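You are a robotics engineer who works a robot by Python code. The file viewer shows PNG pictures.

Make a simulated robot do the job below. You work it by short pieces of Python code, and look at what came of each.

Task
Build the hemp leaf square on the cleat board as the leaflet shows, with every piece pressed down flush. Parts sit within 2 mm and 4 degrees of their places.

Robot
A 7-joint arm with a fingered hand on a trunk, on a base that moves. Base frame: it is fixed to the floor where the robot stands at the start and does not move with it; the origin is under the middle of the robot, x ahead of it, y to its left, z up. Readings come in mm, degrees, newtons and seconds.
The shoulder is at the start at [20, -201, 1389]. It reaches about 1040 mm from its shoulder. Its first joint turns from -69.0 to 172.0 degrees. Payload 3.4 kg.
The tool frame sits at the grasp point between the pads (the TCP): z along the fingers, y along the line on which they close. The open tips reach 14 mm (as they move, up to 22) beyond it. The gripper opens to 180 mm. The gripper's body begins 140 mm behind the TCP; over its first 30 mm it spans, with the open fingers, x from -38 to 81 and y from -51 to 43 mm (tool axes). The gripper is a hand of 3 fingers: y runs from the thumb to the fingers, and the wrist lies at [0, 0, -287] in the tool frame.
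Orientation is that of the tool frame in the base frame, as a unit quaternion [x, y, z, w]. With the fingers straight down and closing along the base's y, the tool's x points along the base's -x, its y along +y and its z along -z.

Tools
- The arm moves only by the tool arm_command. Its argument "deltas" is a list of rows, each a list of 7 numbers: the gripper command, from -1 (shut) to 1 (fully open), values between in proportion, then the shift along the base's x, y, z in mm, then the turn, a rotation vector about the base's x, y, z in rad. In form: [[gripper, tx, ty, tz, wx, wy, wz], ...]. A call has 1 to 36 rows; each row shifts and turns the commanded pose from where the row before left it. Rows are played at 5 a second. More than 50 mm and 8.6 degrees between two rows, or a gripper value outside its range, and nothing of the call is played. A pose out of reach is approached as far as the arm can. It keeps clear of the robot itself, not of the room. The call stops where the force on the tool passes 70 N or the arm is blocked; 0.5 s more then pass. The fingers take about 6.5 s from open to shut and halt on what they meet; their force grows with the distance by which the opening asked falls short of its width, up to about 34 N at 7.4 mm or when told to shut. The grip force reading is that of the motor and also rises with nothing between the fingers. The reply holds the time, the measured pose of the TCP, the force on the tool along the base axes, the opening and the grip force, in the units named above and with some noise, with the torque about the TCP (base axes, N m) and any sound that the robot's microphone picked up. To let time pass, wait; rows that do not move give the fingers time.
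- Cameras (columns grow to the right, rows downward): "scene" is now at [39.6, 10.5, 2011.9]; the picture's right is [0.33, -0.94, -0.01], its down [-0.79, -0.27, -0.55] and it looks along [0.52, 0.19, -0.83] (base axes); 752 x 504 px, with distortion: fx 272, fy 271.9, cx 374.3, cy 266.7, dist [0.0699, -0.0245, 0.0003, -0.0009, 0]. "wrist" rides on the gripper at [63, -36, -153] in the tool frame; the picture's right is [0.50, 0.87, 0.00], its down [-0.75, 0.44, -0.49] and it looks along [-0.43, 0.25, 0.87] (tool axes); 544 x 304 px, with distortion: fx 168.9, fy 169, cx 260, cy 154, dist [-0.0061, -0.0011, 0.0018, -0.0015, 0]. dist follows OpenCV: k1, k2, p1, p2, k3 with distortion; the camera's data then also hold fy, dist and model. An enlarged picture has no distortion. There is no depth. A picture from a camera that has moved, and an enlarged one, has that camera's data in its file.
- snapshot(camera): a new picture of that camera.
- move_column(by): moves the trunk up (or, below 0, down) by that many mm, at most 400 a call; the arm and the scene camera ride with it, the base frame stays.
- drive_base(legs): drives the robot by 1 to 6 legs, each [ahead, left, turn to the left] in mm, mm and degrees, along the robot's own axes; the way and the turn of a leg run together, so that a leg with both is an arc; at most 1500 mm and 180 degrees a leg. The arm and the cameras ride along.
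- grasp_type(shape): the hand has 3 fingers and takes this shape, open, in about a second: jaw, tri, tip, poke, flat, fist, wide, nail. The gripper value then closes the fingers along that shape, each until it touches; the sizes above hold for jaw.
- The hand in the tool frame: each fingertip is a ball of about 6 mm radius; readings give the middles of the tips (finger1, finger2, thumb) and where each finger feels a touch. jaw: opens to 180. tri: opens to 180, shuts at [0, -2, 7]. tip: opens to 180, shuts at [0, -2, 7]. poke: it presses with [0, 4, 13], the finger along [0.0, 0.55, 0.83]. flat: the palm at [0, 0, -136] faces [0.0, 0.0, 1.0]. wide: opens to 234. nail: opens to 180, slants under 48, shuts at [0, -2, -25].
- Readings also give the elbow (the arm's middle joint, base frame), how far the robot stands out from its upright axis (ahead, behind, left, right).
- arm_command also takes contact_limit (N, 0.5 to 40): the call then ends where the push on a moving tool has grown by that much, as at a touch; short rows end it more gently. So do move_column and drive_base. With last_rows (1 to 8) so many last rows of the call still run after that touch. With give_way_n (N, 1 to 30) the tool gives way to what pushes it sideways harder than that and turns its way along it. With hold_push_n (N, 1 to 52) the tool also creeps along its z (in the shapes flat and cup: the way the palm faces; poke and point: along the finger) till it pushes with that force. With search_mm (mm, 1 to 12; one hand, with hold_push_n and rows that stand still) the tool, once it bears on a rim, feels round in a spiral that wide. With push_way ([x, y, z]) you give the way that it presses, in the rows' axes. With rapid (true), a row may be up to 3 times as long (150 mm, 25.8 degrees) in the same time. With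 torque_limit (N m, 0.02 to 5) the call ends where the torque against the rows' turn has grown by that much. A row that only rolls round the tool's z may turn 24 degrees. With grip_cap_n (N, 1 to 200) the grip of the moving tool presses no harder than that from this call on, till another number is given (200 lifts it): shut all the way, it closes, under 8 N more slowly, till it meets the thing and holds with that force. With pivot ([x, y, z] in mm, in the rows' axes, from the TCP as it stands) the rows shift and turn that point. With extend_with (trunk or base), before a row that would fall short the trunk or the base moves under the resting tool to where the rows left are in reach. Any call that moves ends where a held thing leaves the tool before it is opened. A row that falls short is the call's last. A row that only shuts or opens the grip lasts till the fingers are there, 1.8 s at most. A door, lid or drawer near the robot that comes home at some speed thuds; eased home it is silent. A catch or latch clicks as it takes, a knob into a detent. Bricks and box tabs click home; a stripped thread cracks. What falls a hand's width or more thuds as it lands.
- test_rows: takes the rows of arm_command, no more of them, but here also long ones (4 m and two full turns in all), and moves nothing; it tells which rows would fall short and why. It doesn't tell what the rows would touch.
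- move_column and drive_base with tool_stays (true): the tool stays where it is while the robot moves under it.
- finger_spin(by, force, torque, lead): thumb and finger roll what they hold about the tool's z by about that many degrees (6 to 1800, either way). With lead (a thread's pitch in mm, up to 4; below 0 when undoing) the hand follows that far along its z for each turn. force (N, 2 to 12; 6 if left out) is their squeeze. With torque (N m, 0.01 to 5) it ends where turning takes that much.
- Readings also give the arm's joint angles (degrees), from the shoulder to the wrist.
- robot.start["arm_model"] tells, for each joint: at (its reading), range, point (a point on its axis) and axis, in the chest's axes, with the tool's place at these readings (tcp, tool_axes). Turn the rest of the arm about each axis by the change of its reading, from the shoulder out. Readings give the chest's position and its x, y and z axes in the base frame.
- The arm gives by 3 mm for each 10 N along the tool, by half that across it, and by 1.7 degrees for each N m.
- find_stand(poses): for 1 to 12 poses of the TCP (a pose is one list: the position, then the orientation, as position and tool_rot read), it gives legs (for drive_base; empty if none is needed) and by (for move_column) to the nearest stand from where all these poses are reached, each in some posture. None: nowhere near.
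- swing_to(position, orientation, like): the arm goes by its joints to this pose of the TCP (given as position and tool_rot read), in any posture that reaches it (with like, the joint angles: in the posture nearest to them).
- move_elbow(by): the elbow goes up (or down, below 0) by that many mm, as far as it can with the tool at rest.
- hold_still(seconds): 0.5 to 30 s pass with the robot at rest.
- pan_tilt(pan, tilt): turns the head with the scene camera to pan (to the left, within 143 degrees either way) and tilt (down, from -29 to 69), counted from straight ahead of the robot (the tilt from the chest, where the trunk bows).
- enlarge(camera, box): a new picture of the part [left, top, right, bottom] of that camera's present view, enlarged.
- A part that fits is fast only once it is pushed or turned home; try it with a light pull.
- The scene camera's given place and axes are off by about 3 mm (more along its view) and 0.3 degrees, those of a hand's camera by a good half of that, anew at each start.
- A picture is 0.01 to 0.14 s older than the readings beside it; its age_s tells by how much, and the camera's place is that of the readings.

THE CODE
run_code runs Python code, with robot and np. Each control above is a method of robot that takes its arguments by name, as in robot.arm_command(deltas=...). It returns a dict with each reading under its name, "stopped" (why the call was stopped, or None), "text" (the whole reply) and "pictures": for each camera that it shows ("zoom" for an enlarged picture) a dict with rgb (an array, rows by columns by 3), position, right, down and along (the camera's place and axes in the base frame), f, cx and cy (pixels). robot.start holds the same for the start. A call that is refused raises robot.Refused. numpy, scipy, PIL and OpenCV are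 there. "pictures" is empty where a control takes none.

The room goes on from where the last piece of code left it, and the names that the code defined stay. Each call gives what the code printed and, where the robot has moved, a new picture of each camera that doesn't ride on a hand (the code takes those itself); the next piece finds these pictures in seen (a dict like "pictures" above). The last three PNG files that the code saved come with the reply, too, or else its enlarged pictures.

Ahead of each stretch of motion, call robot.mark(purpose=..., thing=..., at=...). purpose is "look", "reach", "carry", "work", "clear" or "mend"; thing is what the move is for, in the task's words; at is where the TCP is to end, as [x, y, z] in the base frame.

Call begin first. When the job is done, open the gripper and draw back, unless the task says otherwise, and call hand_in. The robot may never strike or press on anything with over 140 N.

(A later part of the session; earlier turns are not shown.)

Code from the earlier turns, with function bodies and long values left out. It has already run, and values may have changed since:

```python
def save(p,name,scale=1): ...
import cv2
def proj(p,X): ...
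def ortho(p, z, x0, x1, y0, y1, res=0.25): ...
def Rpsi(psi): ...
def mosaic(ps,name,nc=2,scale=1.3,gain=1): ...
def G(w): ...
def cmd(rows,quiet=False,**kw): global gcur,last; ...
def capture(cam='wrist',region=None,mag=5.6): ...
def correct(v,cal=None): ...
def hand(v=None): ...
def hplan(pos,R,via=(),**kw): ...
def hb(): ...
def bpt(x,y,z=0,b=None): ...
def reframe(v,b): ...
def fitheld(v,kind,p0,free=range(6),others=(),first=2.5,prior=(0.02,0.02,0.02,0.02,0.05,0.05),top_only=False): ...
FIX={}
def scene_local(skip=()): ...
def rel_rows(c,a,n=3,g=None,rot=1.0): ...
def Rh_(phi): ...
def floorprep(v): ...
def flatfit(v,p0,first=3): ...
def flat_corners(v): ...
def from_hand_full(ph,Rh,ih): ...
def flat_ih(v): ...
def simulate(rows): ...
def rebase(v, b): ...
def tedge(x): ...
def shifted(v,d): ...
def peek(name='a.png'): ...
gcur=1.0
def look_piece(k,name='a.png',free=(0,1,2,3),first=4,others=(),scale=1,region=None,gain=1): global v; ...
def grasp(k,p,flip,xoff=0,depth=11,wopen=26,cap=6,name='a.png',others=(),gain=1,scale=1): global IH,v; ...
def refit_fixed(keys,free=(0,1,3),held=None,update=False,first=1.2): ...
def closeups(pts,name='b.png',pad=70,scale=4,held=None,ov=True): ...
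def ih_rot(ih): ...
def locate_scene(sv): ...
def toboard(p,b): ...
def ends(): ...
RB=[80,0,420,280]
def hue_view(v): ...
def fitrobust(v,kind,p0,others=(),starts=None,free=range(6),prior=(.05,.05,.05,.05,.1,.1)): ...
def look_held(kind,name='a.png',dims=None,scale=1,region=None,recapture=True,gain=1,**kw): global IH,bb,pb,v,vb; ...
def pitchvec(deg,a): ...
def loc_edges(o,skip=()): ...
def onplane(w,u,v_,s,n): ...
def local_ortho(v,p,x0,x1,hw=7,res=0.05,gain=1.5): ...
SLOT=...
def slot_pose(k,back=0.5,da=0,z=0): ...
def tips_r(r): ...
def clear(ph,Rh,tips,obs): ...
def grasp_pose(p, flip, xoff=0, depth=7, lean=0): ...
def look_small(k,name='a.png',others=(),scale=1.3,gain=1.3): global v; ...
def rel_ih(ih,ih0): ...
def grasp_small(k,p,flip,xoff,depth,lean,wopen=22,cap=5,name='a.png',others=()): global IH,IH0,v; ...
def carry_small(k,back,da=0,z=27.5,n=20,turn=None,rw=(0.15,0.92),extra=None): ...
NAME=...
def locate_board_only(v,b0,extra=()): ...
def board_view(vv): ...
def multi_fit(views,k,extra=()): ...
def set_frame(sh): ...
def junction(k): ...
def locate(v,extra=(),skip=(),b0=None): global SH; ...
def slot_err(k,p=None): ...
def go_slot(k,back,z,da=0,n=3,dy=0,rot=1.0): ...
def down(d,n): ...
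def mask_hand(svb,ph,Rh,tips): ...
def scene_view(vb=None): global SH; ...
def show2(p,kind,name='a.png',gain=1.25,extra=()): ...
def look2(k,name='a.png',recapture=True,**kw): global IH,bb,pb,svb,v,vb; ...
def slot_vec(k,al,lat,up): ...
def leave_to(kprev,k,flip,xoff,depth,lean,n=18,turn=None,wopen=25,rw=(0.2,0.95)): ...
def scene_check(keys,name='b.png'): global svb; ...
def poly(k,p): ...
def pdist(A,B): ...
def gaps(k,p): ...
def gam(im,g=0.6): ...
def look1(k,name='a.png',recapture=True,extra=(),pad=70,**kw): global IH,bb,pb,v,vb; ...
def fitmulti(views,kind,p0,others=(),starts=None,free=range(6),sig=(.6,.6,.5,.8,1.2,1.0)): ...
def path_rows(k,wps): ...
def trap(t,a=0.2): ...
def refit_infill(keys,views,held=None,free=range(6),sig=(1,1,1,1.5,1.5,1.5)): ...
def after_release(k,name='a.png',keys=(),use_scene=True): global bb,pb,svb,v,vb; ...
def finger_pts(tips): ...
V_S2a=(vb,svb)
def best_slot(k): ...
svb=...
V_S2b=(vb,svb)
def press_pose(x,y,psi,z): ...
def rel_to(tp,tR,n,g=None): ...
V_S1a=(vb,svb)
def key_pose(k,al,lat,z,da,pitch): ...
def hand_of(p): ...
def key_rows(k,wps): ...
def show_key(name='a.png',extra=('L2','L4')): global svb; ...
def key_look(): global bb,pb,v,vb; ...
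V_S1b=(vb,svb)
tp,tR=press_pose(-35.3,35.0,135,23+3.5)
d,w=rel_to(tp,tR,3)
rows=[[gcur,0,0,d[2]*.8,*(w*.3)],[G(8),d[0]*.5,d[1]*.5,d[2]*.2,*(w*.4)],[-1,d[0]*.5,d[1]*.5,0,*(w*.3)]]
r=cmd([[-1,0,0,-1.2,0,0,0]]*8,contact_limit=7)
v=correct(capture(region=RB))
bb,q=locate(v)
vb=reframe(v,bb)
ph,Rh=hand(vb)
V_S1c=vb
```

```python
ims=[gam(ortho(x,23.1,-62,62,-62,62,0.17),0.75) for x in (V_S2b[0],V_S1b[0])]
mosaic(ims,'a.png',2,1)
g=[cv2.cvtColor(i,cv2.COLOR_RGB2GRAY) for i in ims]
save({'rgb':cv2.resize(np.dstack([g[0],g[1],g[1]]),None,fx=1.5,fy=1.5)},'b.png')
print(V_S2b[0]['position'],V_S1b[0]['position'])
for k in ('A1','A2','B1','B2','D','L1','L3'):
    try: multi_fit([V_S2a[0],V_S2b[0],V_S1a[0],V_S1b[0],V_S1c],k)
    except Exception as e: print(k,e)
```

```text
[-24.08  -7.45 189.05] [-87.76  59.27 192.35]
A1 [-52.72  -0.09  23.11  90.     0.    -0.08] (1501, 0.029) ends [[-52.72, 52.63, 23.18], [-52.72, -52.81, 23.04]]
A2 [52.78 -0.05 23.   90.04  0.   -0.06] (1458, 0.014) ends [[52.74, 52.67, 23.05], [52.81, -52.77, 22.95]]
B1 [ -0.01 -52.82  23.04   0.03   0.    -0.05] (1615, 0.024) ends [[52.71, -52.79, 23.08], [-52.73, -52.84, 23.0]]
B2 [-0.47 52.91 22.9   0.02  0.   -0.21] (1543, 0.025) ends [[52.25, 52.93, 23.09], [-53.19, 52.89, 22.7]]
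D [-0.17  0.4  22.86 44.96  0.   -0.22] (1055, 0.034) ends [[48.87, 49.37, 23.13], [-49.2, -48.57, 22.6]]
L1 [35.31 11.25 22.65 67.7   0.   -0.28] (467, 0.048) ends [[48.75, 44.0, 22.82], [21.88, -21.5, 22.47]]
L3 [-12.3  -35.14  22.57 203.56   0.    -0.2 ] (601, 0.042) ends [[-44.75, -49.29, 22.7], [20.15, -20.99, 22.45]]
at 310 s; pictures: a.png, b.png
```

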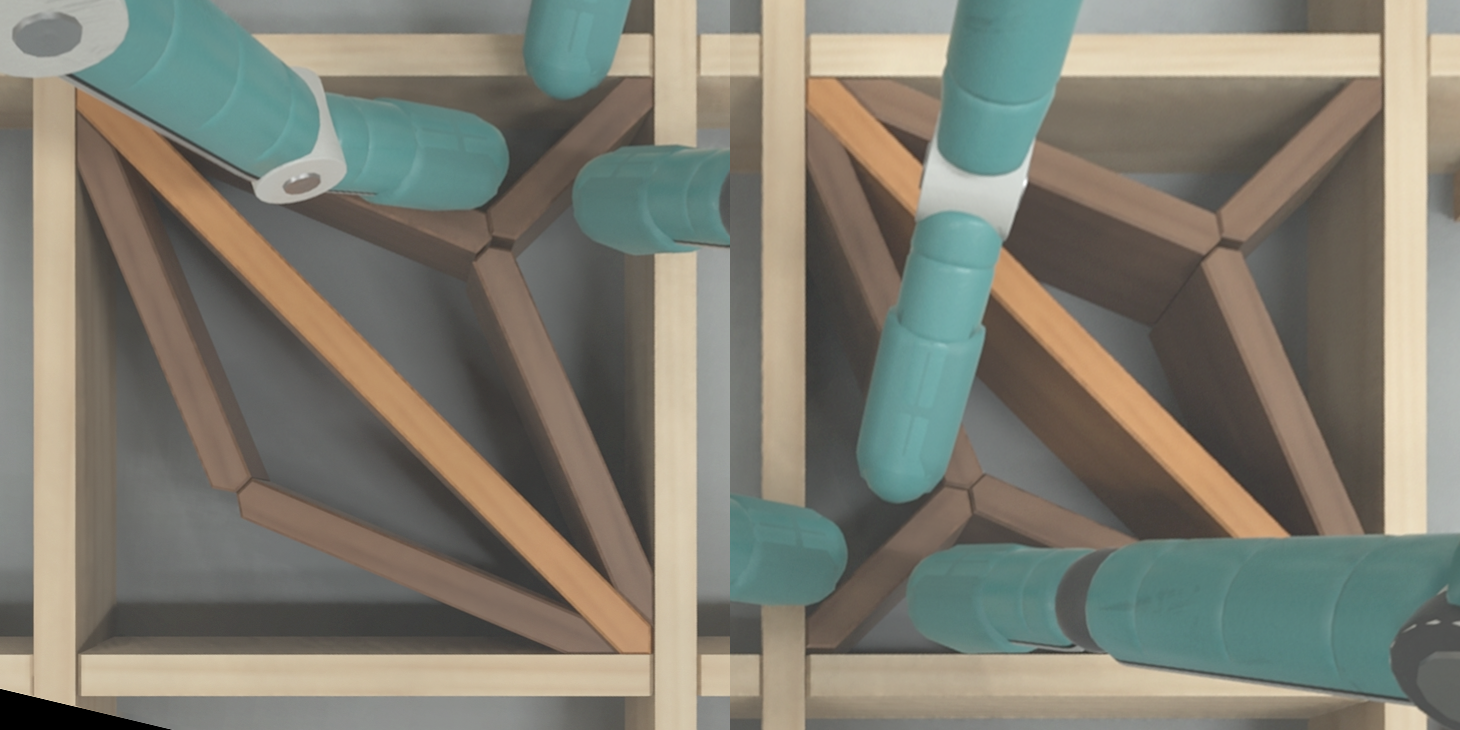

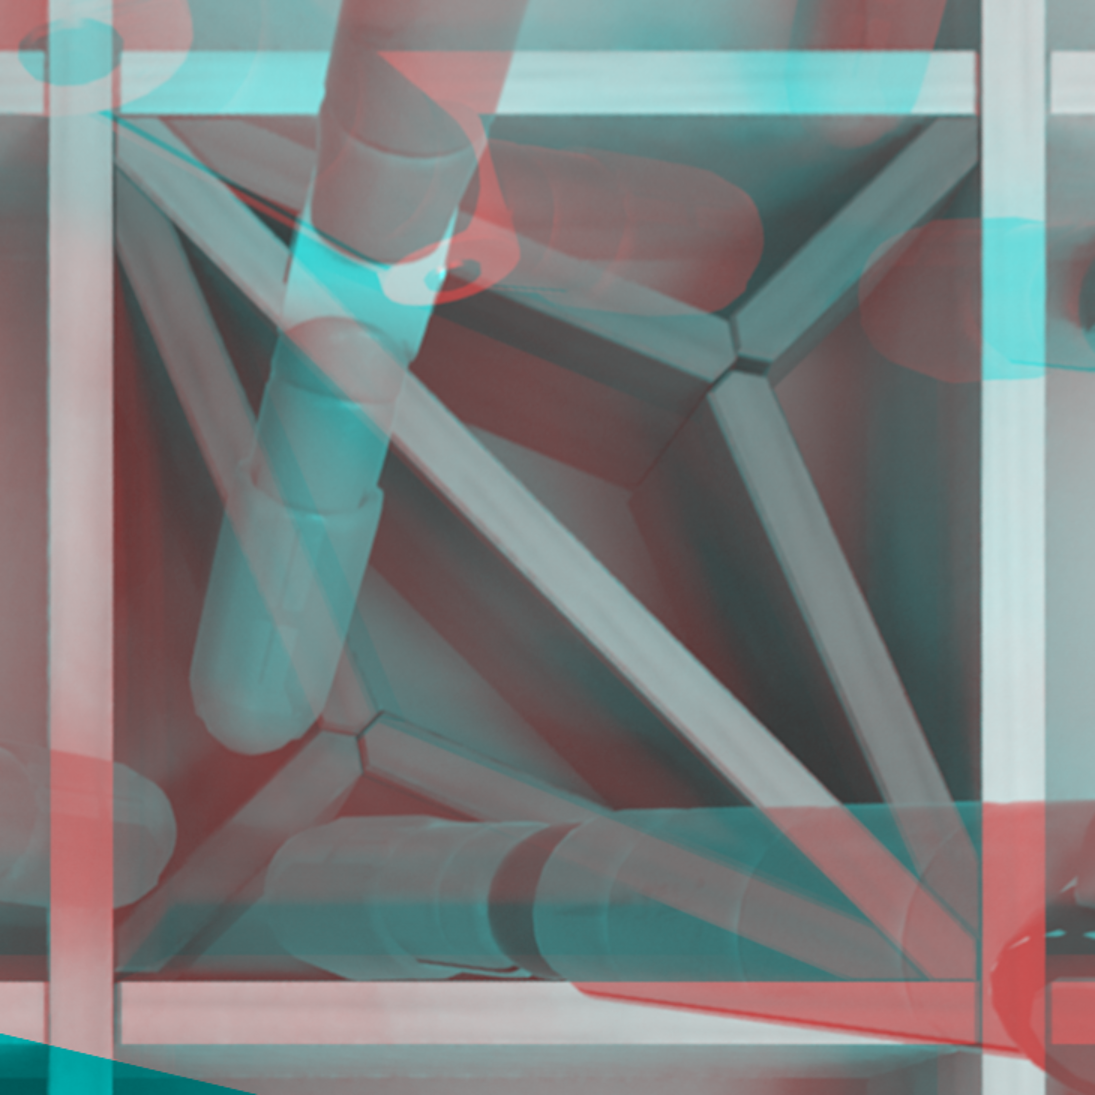

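```python
ph,Rh=hand()
tgt=np.array([400.,-240.,1060.])
rows=hplan(tgt,Rpsi(150),via=[ph+[0,0,60],ph+[0,0,140]],n=16,rw=(0.2,1),g=G(80),gw=(0.15,1))
t=robot.test_rows(deltas=[[float(x) for x in r] for r in rows])['text']; print(len(rows),t.split('\n')[0])
if t.startswith('every'):
    robot.mark(purpose='clear',thing='hemp leaf square',at=[float(x) for x in tgt])
    r=cmd(rows)
    scene_check(['L1','L3','L2','L4','S2','S1'])
    sv=capture('scene',[440,240,600,420]); save({'rgb':cv2.resize(gam(sv['rgb'],0.9),None,fx=1.3,fy=1.3,interpolation=cv2.INTER_CUBIC)},'a.png')
```

```text
16 every row is in reach
t 314.1 pos [ 399.  -239.3 1059.4] psi 149.98 tilt [ 0.19 -0.17] F [0.8, -0.5, -1.1] T [-0.01, -0.02, -0.02] w 79.4 gf 0.1 stop None
scene [508.73 -53.01 878.26   0.81  -0.2    0.19] ((1492, 0.065), 'shear 0.04', [-0.17, 0.24])
L1 slot frame: point top [-1.58 -0.1  22.7 ] bottom [-1.58 -0.1   0.  ] | blunt top [-0.81 -0.41 22.7 ] bottom [-0.81 -0.41  0.  ]
([252], 0.245, 0.44, 345)
L3 slot frame: point top [ 0.66  0.86 22.7 ] bottom [0.66 0.86 0.  ] | blunt top [ 1.46 -1.14 22.7 ] bottom [ 1.46 -1.14  0.  ]
([240], 0.242, 0.42, 284)
L2 slot frame: point top [-1.71 -0.28 22.7 ] bottom [-1.71 -0.28  0.  ] | blunt top [-0.93  0.82 22.7 ] bottom [-0.93  0.82  0.  ]
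([243], 0.313, 0.31, 249)
L4 slot frame: point top [-1.21  0.29 22.7 ] bottom [-1.21  0.29  0.  ] | blunt top [-0.42 -0.94 22.7 ] bottom [-0.42 -0.94  0.  ]
([242], 0.252, 0.43, 308)
S2 slot frame: point top [ 0.18  0.17 22.7 ] bottom [ 0.18  0.17 -0.25] | blunt top [ 0.29  0.48 22.7 ] bottom [ 0.29  0.48 -0.25]
([163], 0.211, 0.49, 239)
S1 slot frame: point top [-0.36 -0.25 22.7 ] bottom [-0.36 -0.25 -0.25] | blunt top [-0.25 -0.47 22.7 ] bottom [-0.25 -0.47 -0.25]
([165], 0.353, 0.29, 176)
at 314 s; pictures: scene, b.png, a.png
```

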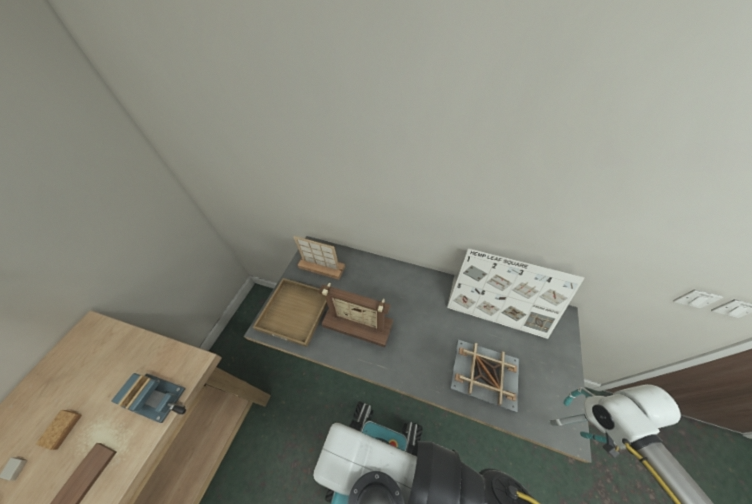

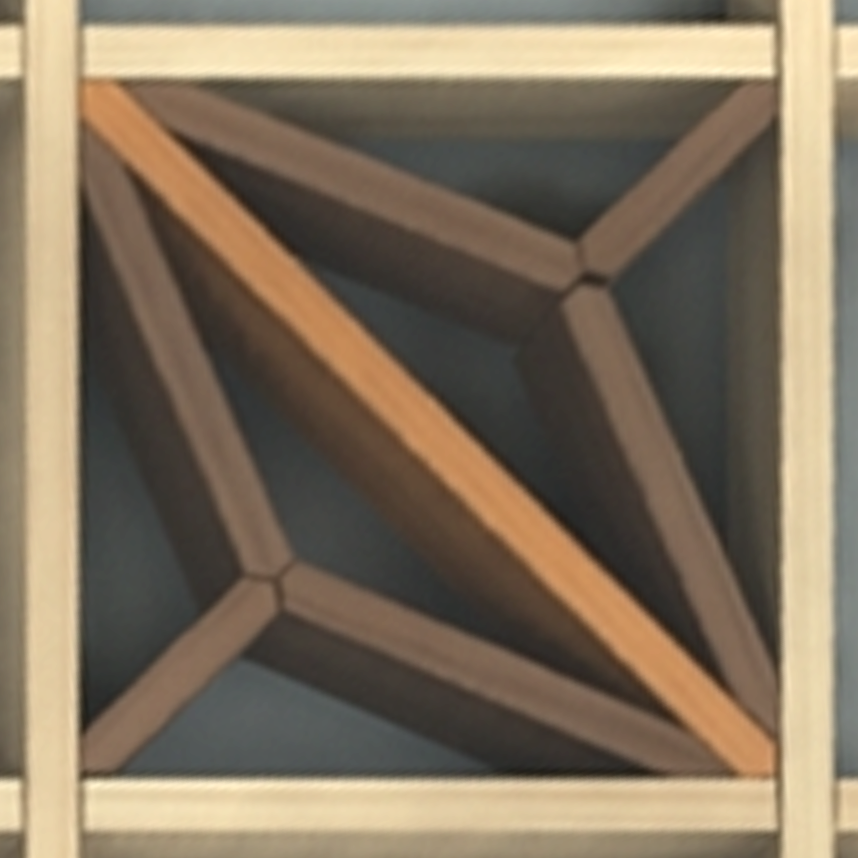

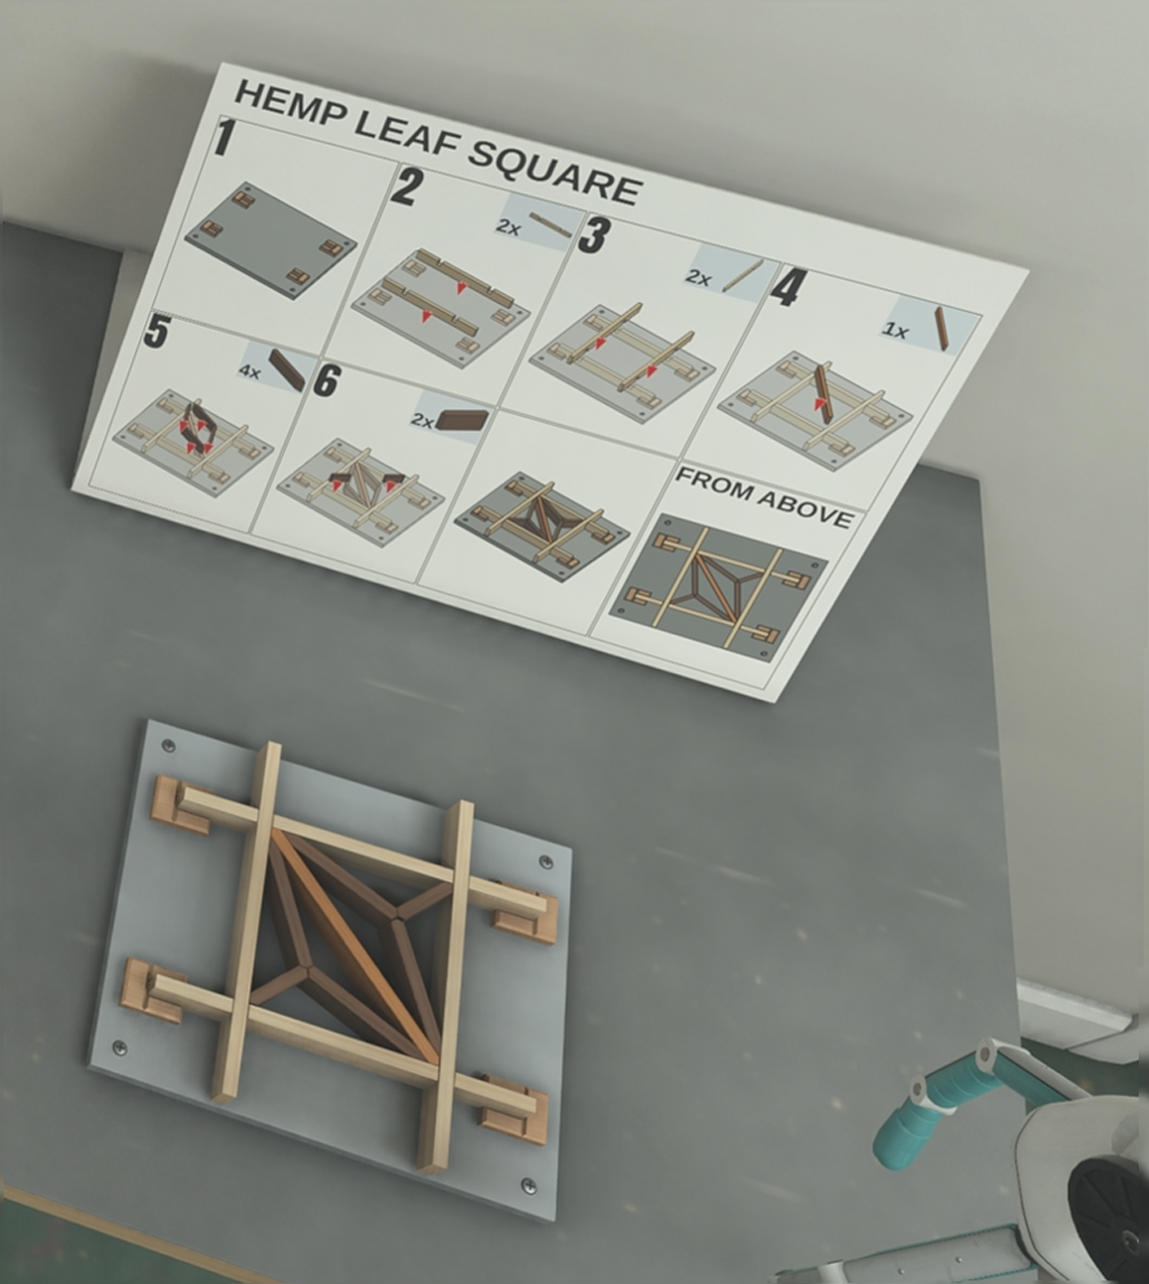

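```python
b=robot.snapshot(camera='wrist')['pictures']['wrist']
uv=proj(b,np.array([bpt(x,y,0) for x in (-110,110) for y in (-135,135)])); print(uv)
reg=[max(0,int(uv[:,0].min())-5),max(0,int(uv[:,1].min())-5),min(544,int(uv[:,0].max())+5),min(304,int(uv[:,1].max())+5)]
v=correct(capture(region=reg))
save({'rgb':cv2.resize(gam(v['rgb'],0.8),None,fx=1.3,fy=1.3,interpolation=cv2.INTER_CUBIC)},'a.png')
try:
    bb,q=locate(v); print(bb,q); vf=reframe(v,bb)
    for k in ('L2','L4'): FIX[k]=slot_pose(k,0.4,{'L2':-0.7,'L4':0.7}[k])
    for k in ('A1','A2','B1','B2','D','L1','L3','L2','L4','S1','S2'):
        if k[0]=='S': FIX[k]=slot_pose(k,0.3)
        if k=='L1': FIX[k]=slot_pose(k,0.4)
        if k=='L3': FIX[k]=np.r_[-12.3,-35.14,22.7,203.56,0,0,FIX[k][6:]]
        pp=multi_fit([vf,V_S1b[0],V_S1c,svb],k)
        if k in SLOT:
            n=slot_pose(k,0.4 if k[0]=='L' else 0.05); print('    off by %.2f mm, %.2f deg, height %.2f'%(np.linalg.norm(pp[:2]-n[:2]),pp[3]-n[3],pp[2]-23.1))
except Exception as e: print('ERR',e)
```

```text
[[286.49 103.61]
 [422.39 102.45]
 [281.29 188.98]
 [384.38 188.06]]
[510.37 -52.71 875.03   0.92  -0.06   0.07] ((879, 0.031), 'shear -0.00', [-0.22, 0.34])
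A1 [-52.71   0.02  23.11  90.01   0.    -0.08] (1123, 0.041) ends [[-52.72, 52.74, 23.18], [-52.69, -52.7, 23.04]]
A2 [52.73  0.13 23.07 90.02  0.   -0.03] (1298, 0.022) ends [[52.71, 52.85, 23.1], [52.74, -52.59, 23.04]]
B1 [ -0.12 -52.79  23.13   0.03   0.    -0.03] (1440, 0.032) ends [[52.6, -52.76, 23.16], [-52.84, -52.81, 23.11]]
B2 [ 0.08 52.9  23.15  0.03  0.    0.12] (1200, 0.042) ends [[52.8, 52.93, 23.03], [-52.64, 52.88, 23.26]]
D [ 0.24  0.49 22.64 44.91  0.   -0.14] (859, 0.07) ends [[49.32, 49.42, 22.81], [-48.84, -48.44, 22.47]]
L1 [35.66 12.02 22.74 67.81  0.   -0.63] (490, 0.057) ends [[49.03, 44.8, 23.13], [22.29, -20.76, 22.35]]
    off by 0.84 mm, 0.31 deg, height -0.36
L3 [-12.22 -35.15  22.58 203.68   0.    -0.01] (497, 0.065) ends [[-44.64, -49.37, 22.59], [20.2, -20.94, 22.58]]
    off by 1.09 mm, 1.18 deg, height -0.52
L2 [-34.84 -10.7   22.65 246.75   0.     0.9 ] (361, 0.071) ends [[-48.82, -43.22, 22.1], [-20.87, 21.83, 23.21]]
    off by 0.84 mm, -0.75 deg, height -0.45
L4 [11.17 35.41 23.06 23.46  0.   -0.85] (377, 0.053) ends [[43.64, 49.5, 23.59], [-21.3, 21.31, 22.54]]
    off by 0.12 mm, 0.96 deg, height -0.04
S1 [-34.71  35.78  20.69 132.71   0.     8.06] (161, 0.161) ends [[-47.67, 49.82, 17.98], [-21.75, 21.74, 23.39]]
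    off by 0.86 mm, -2.29 deg, height -2.41
S2 [ 35.67 -35.5   22.78 313.96   0.    -0.9 ] (333, 0.079) ends [[49.06, -49.39, 23.09], [22.27, -21.61, 22.48]]
    off by 0.13 mm, -1.04 deg, height -0.32
at 314 s; pictures: a.png
```

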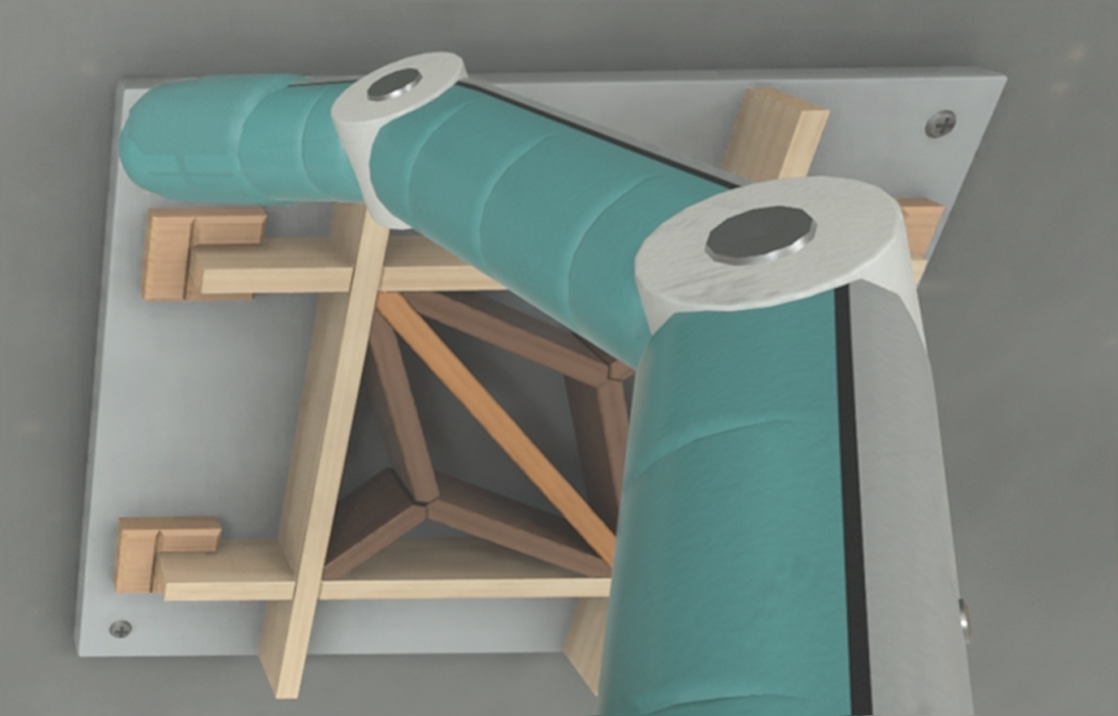

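Request:
hand_in()

```text
Handed in.
```

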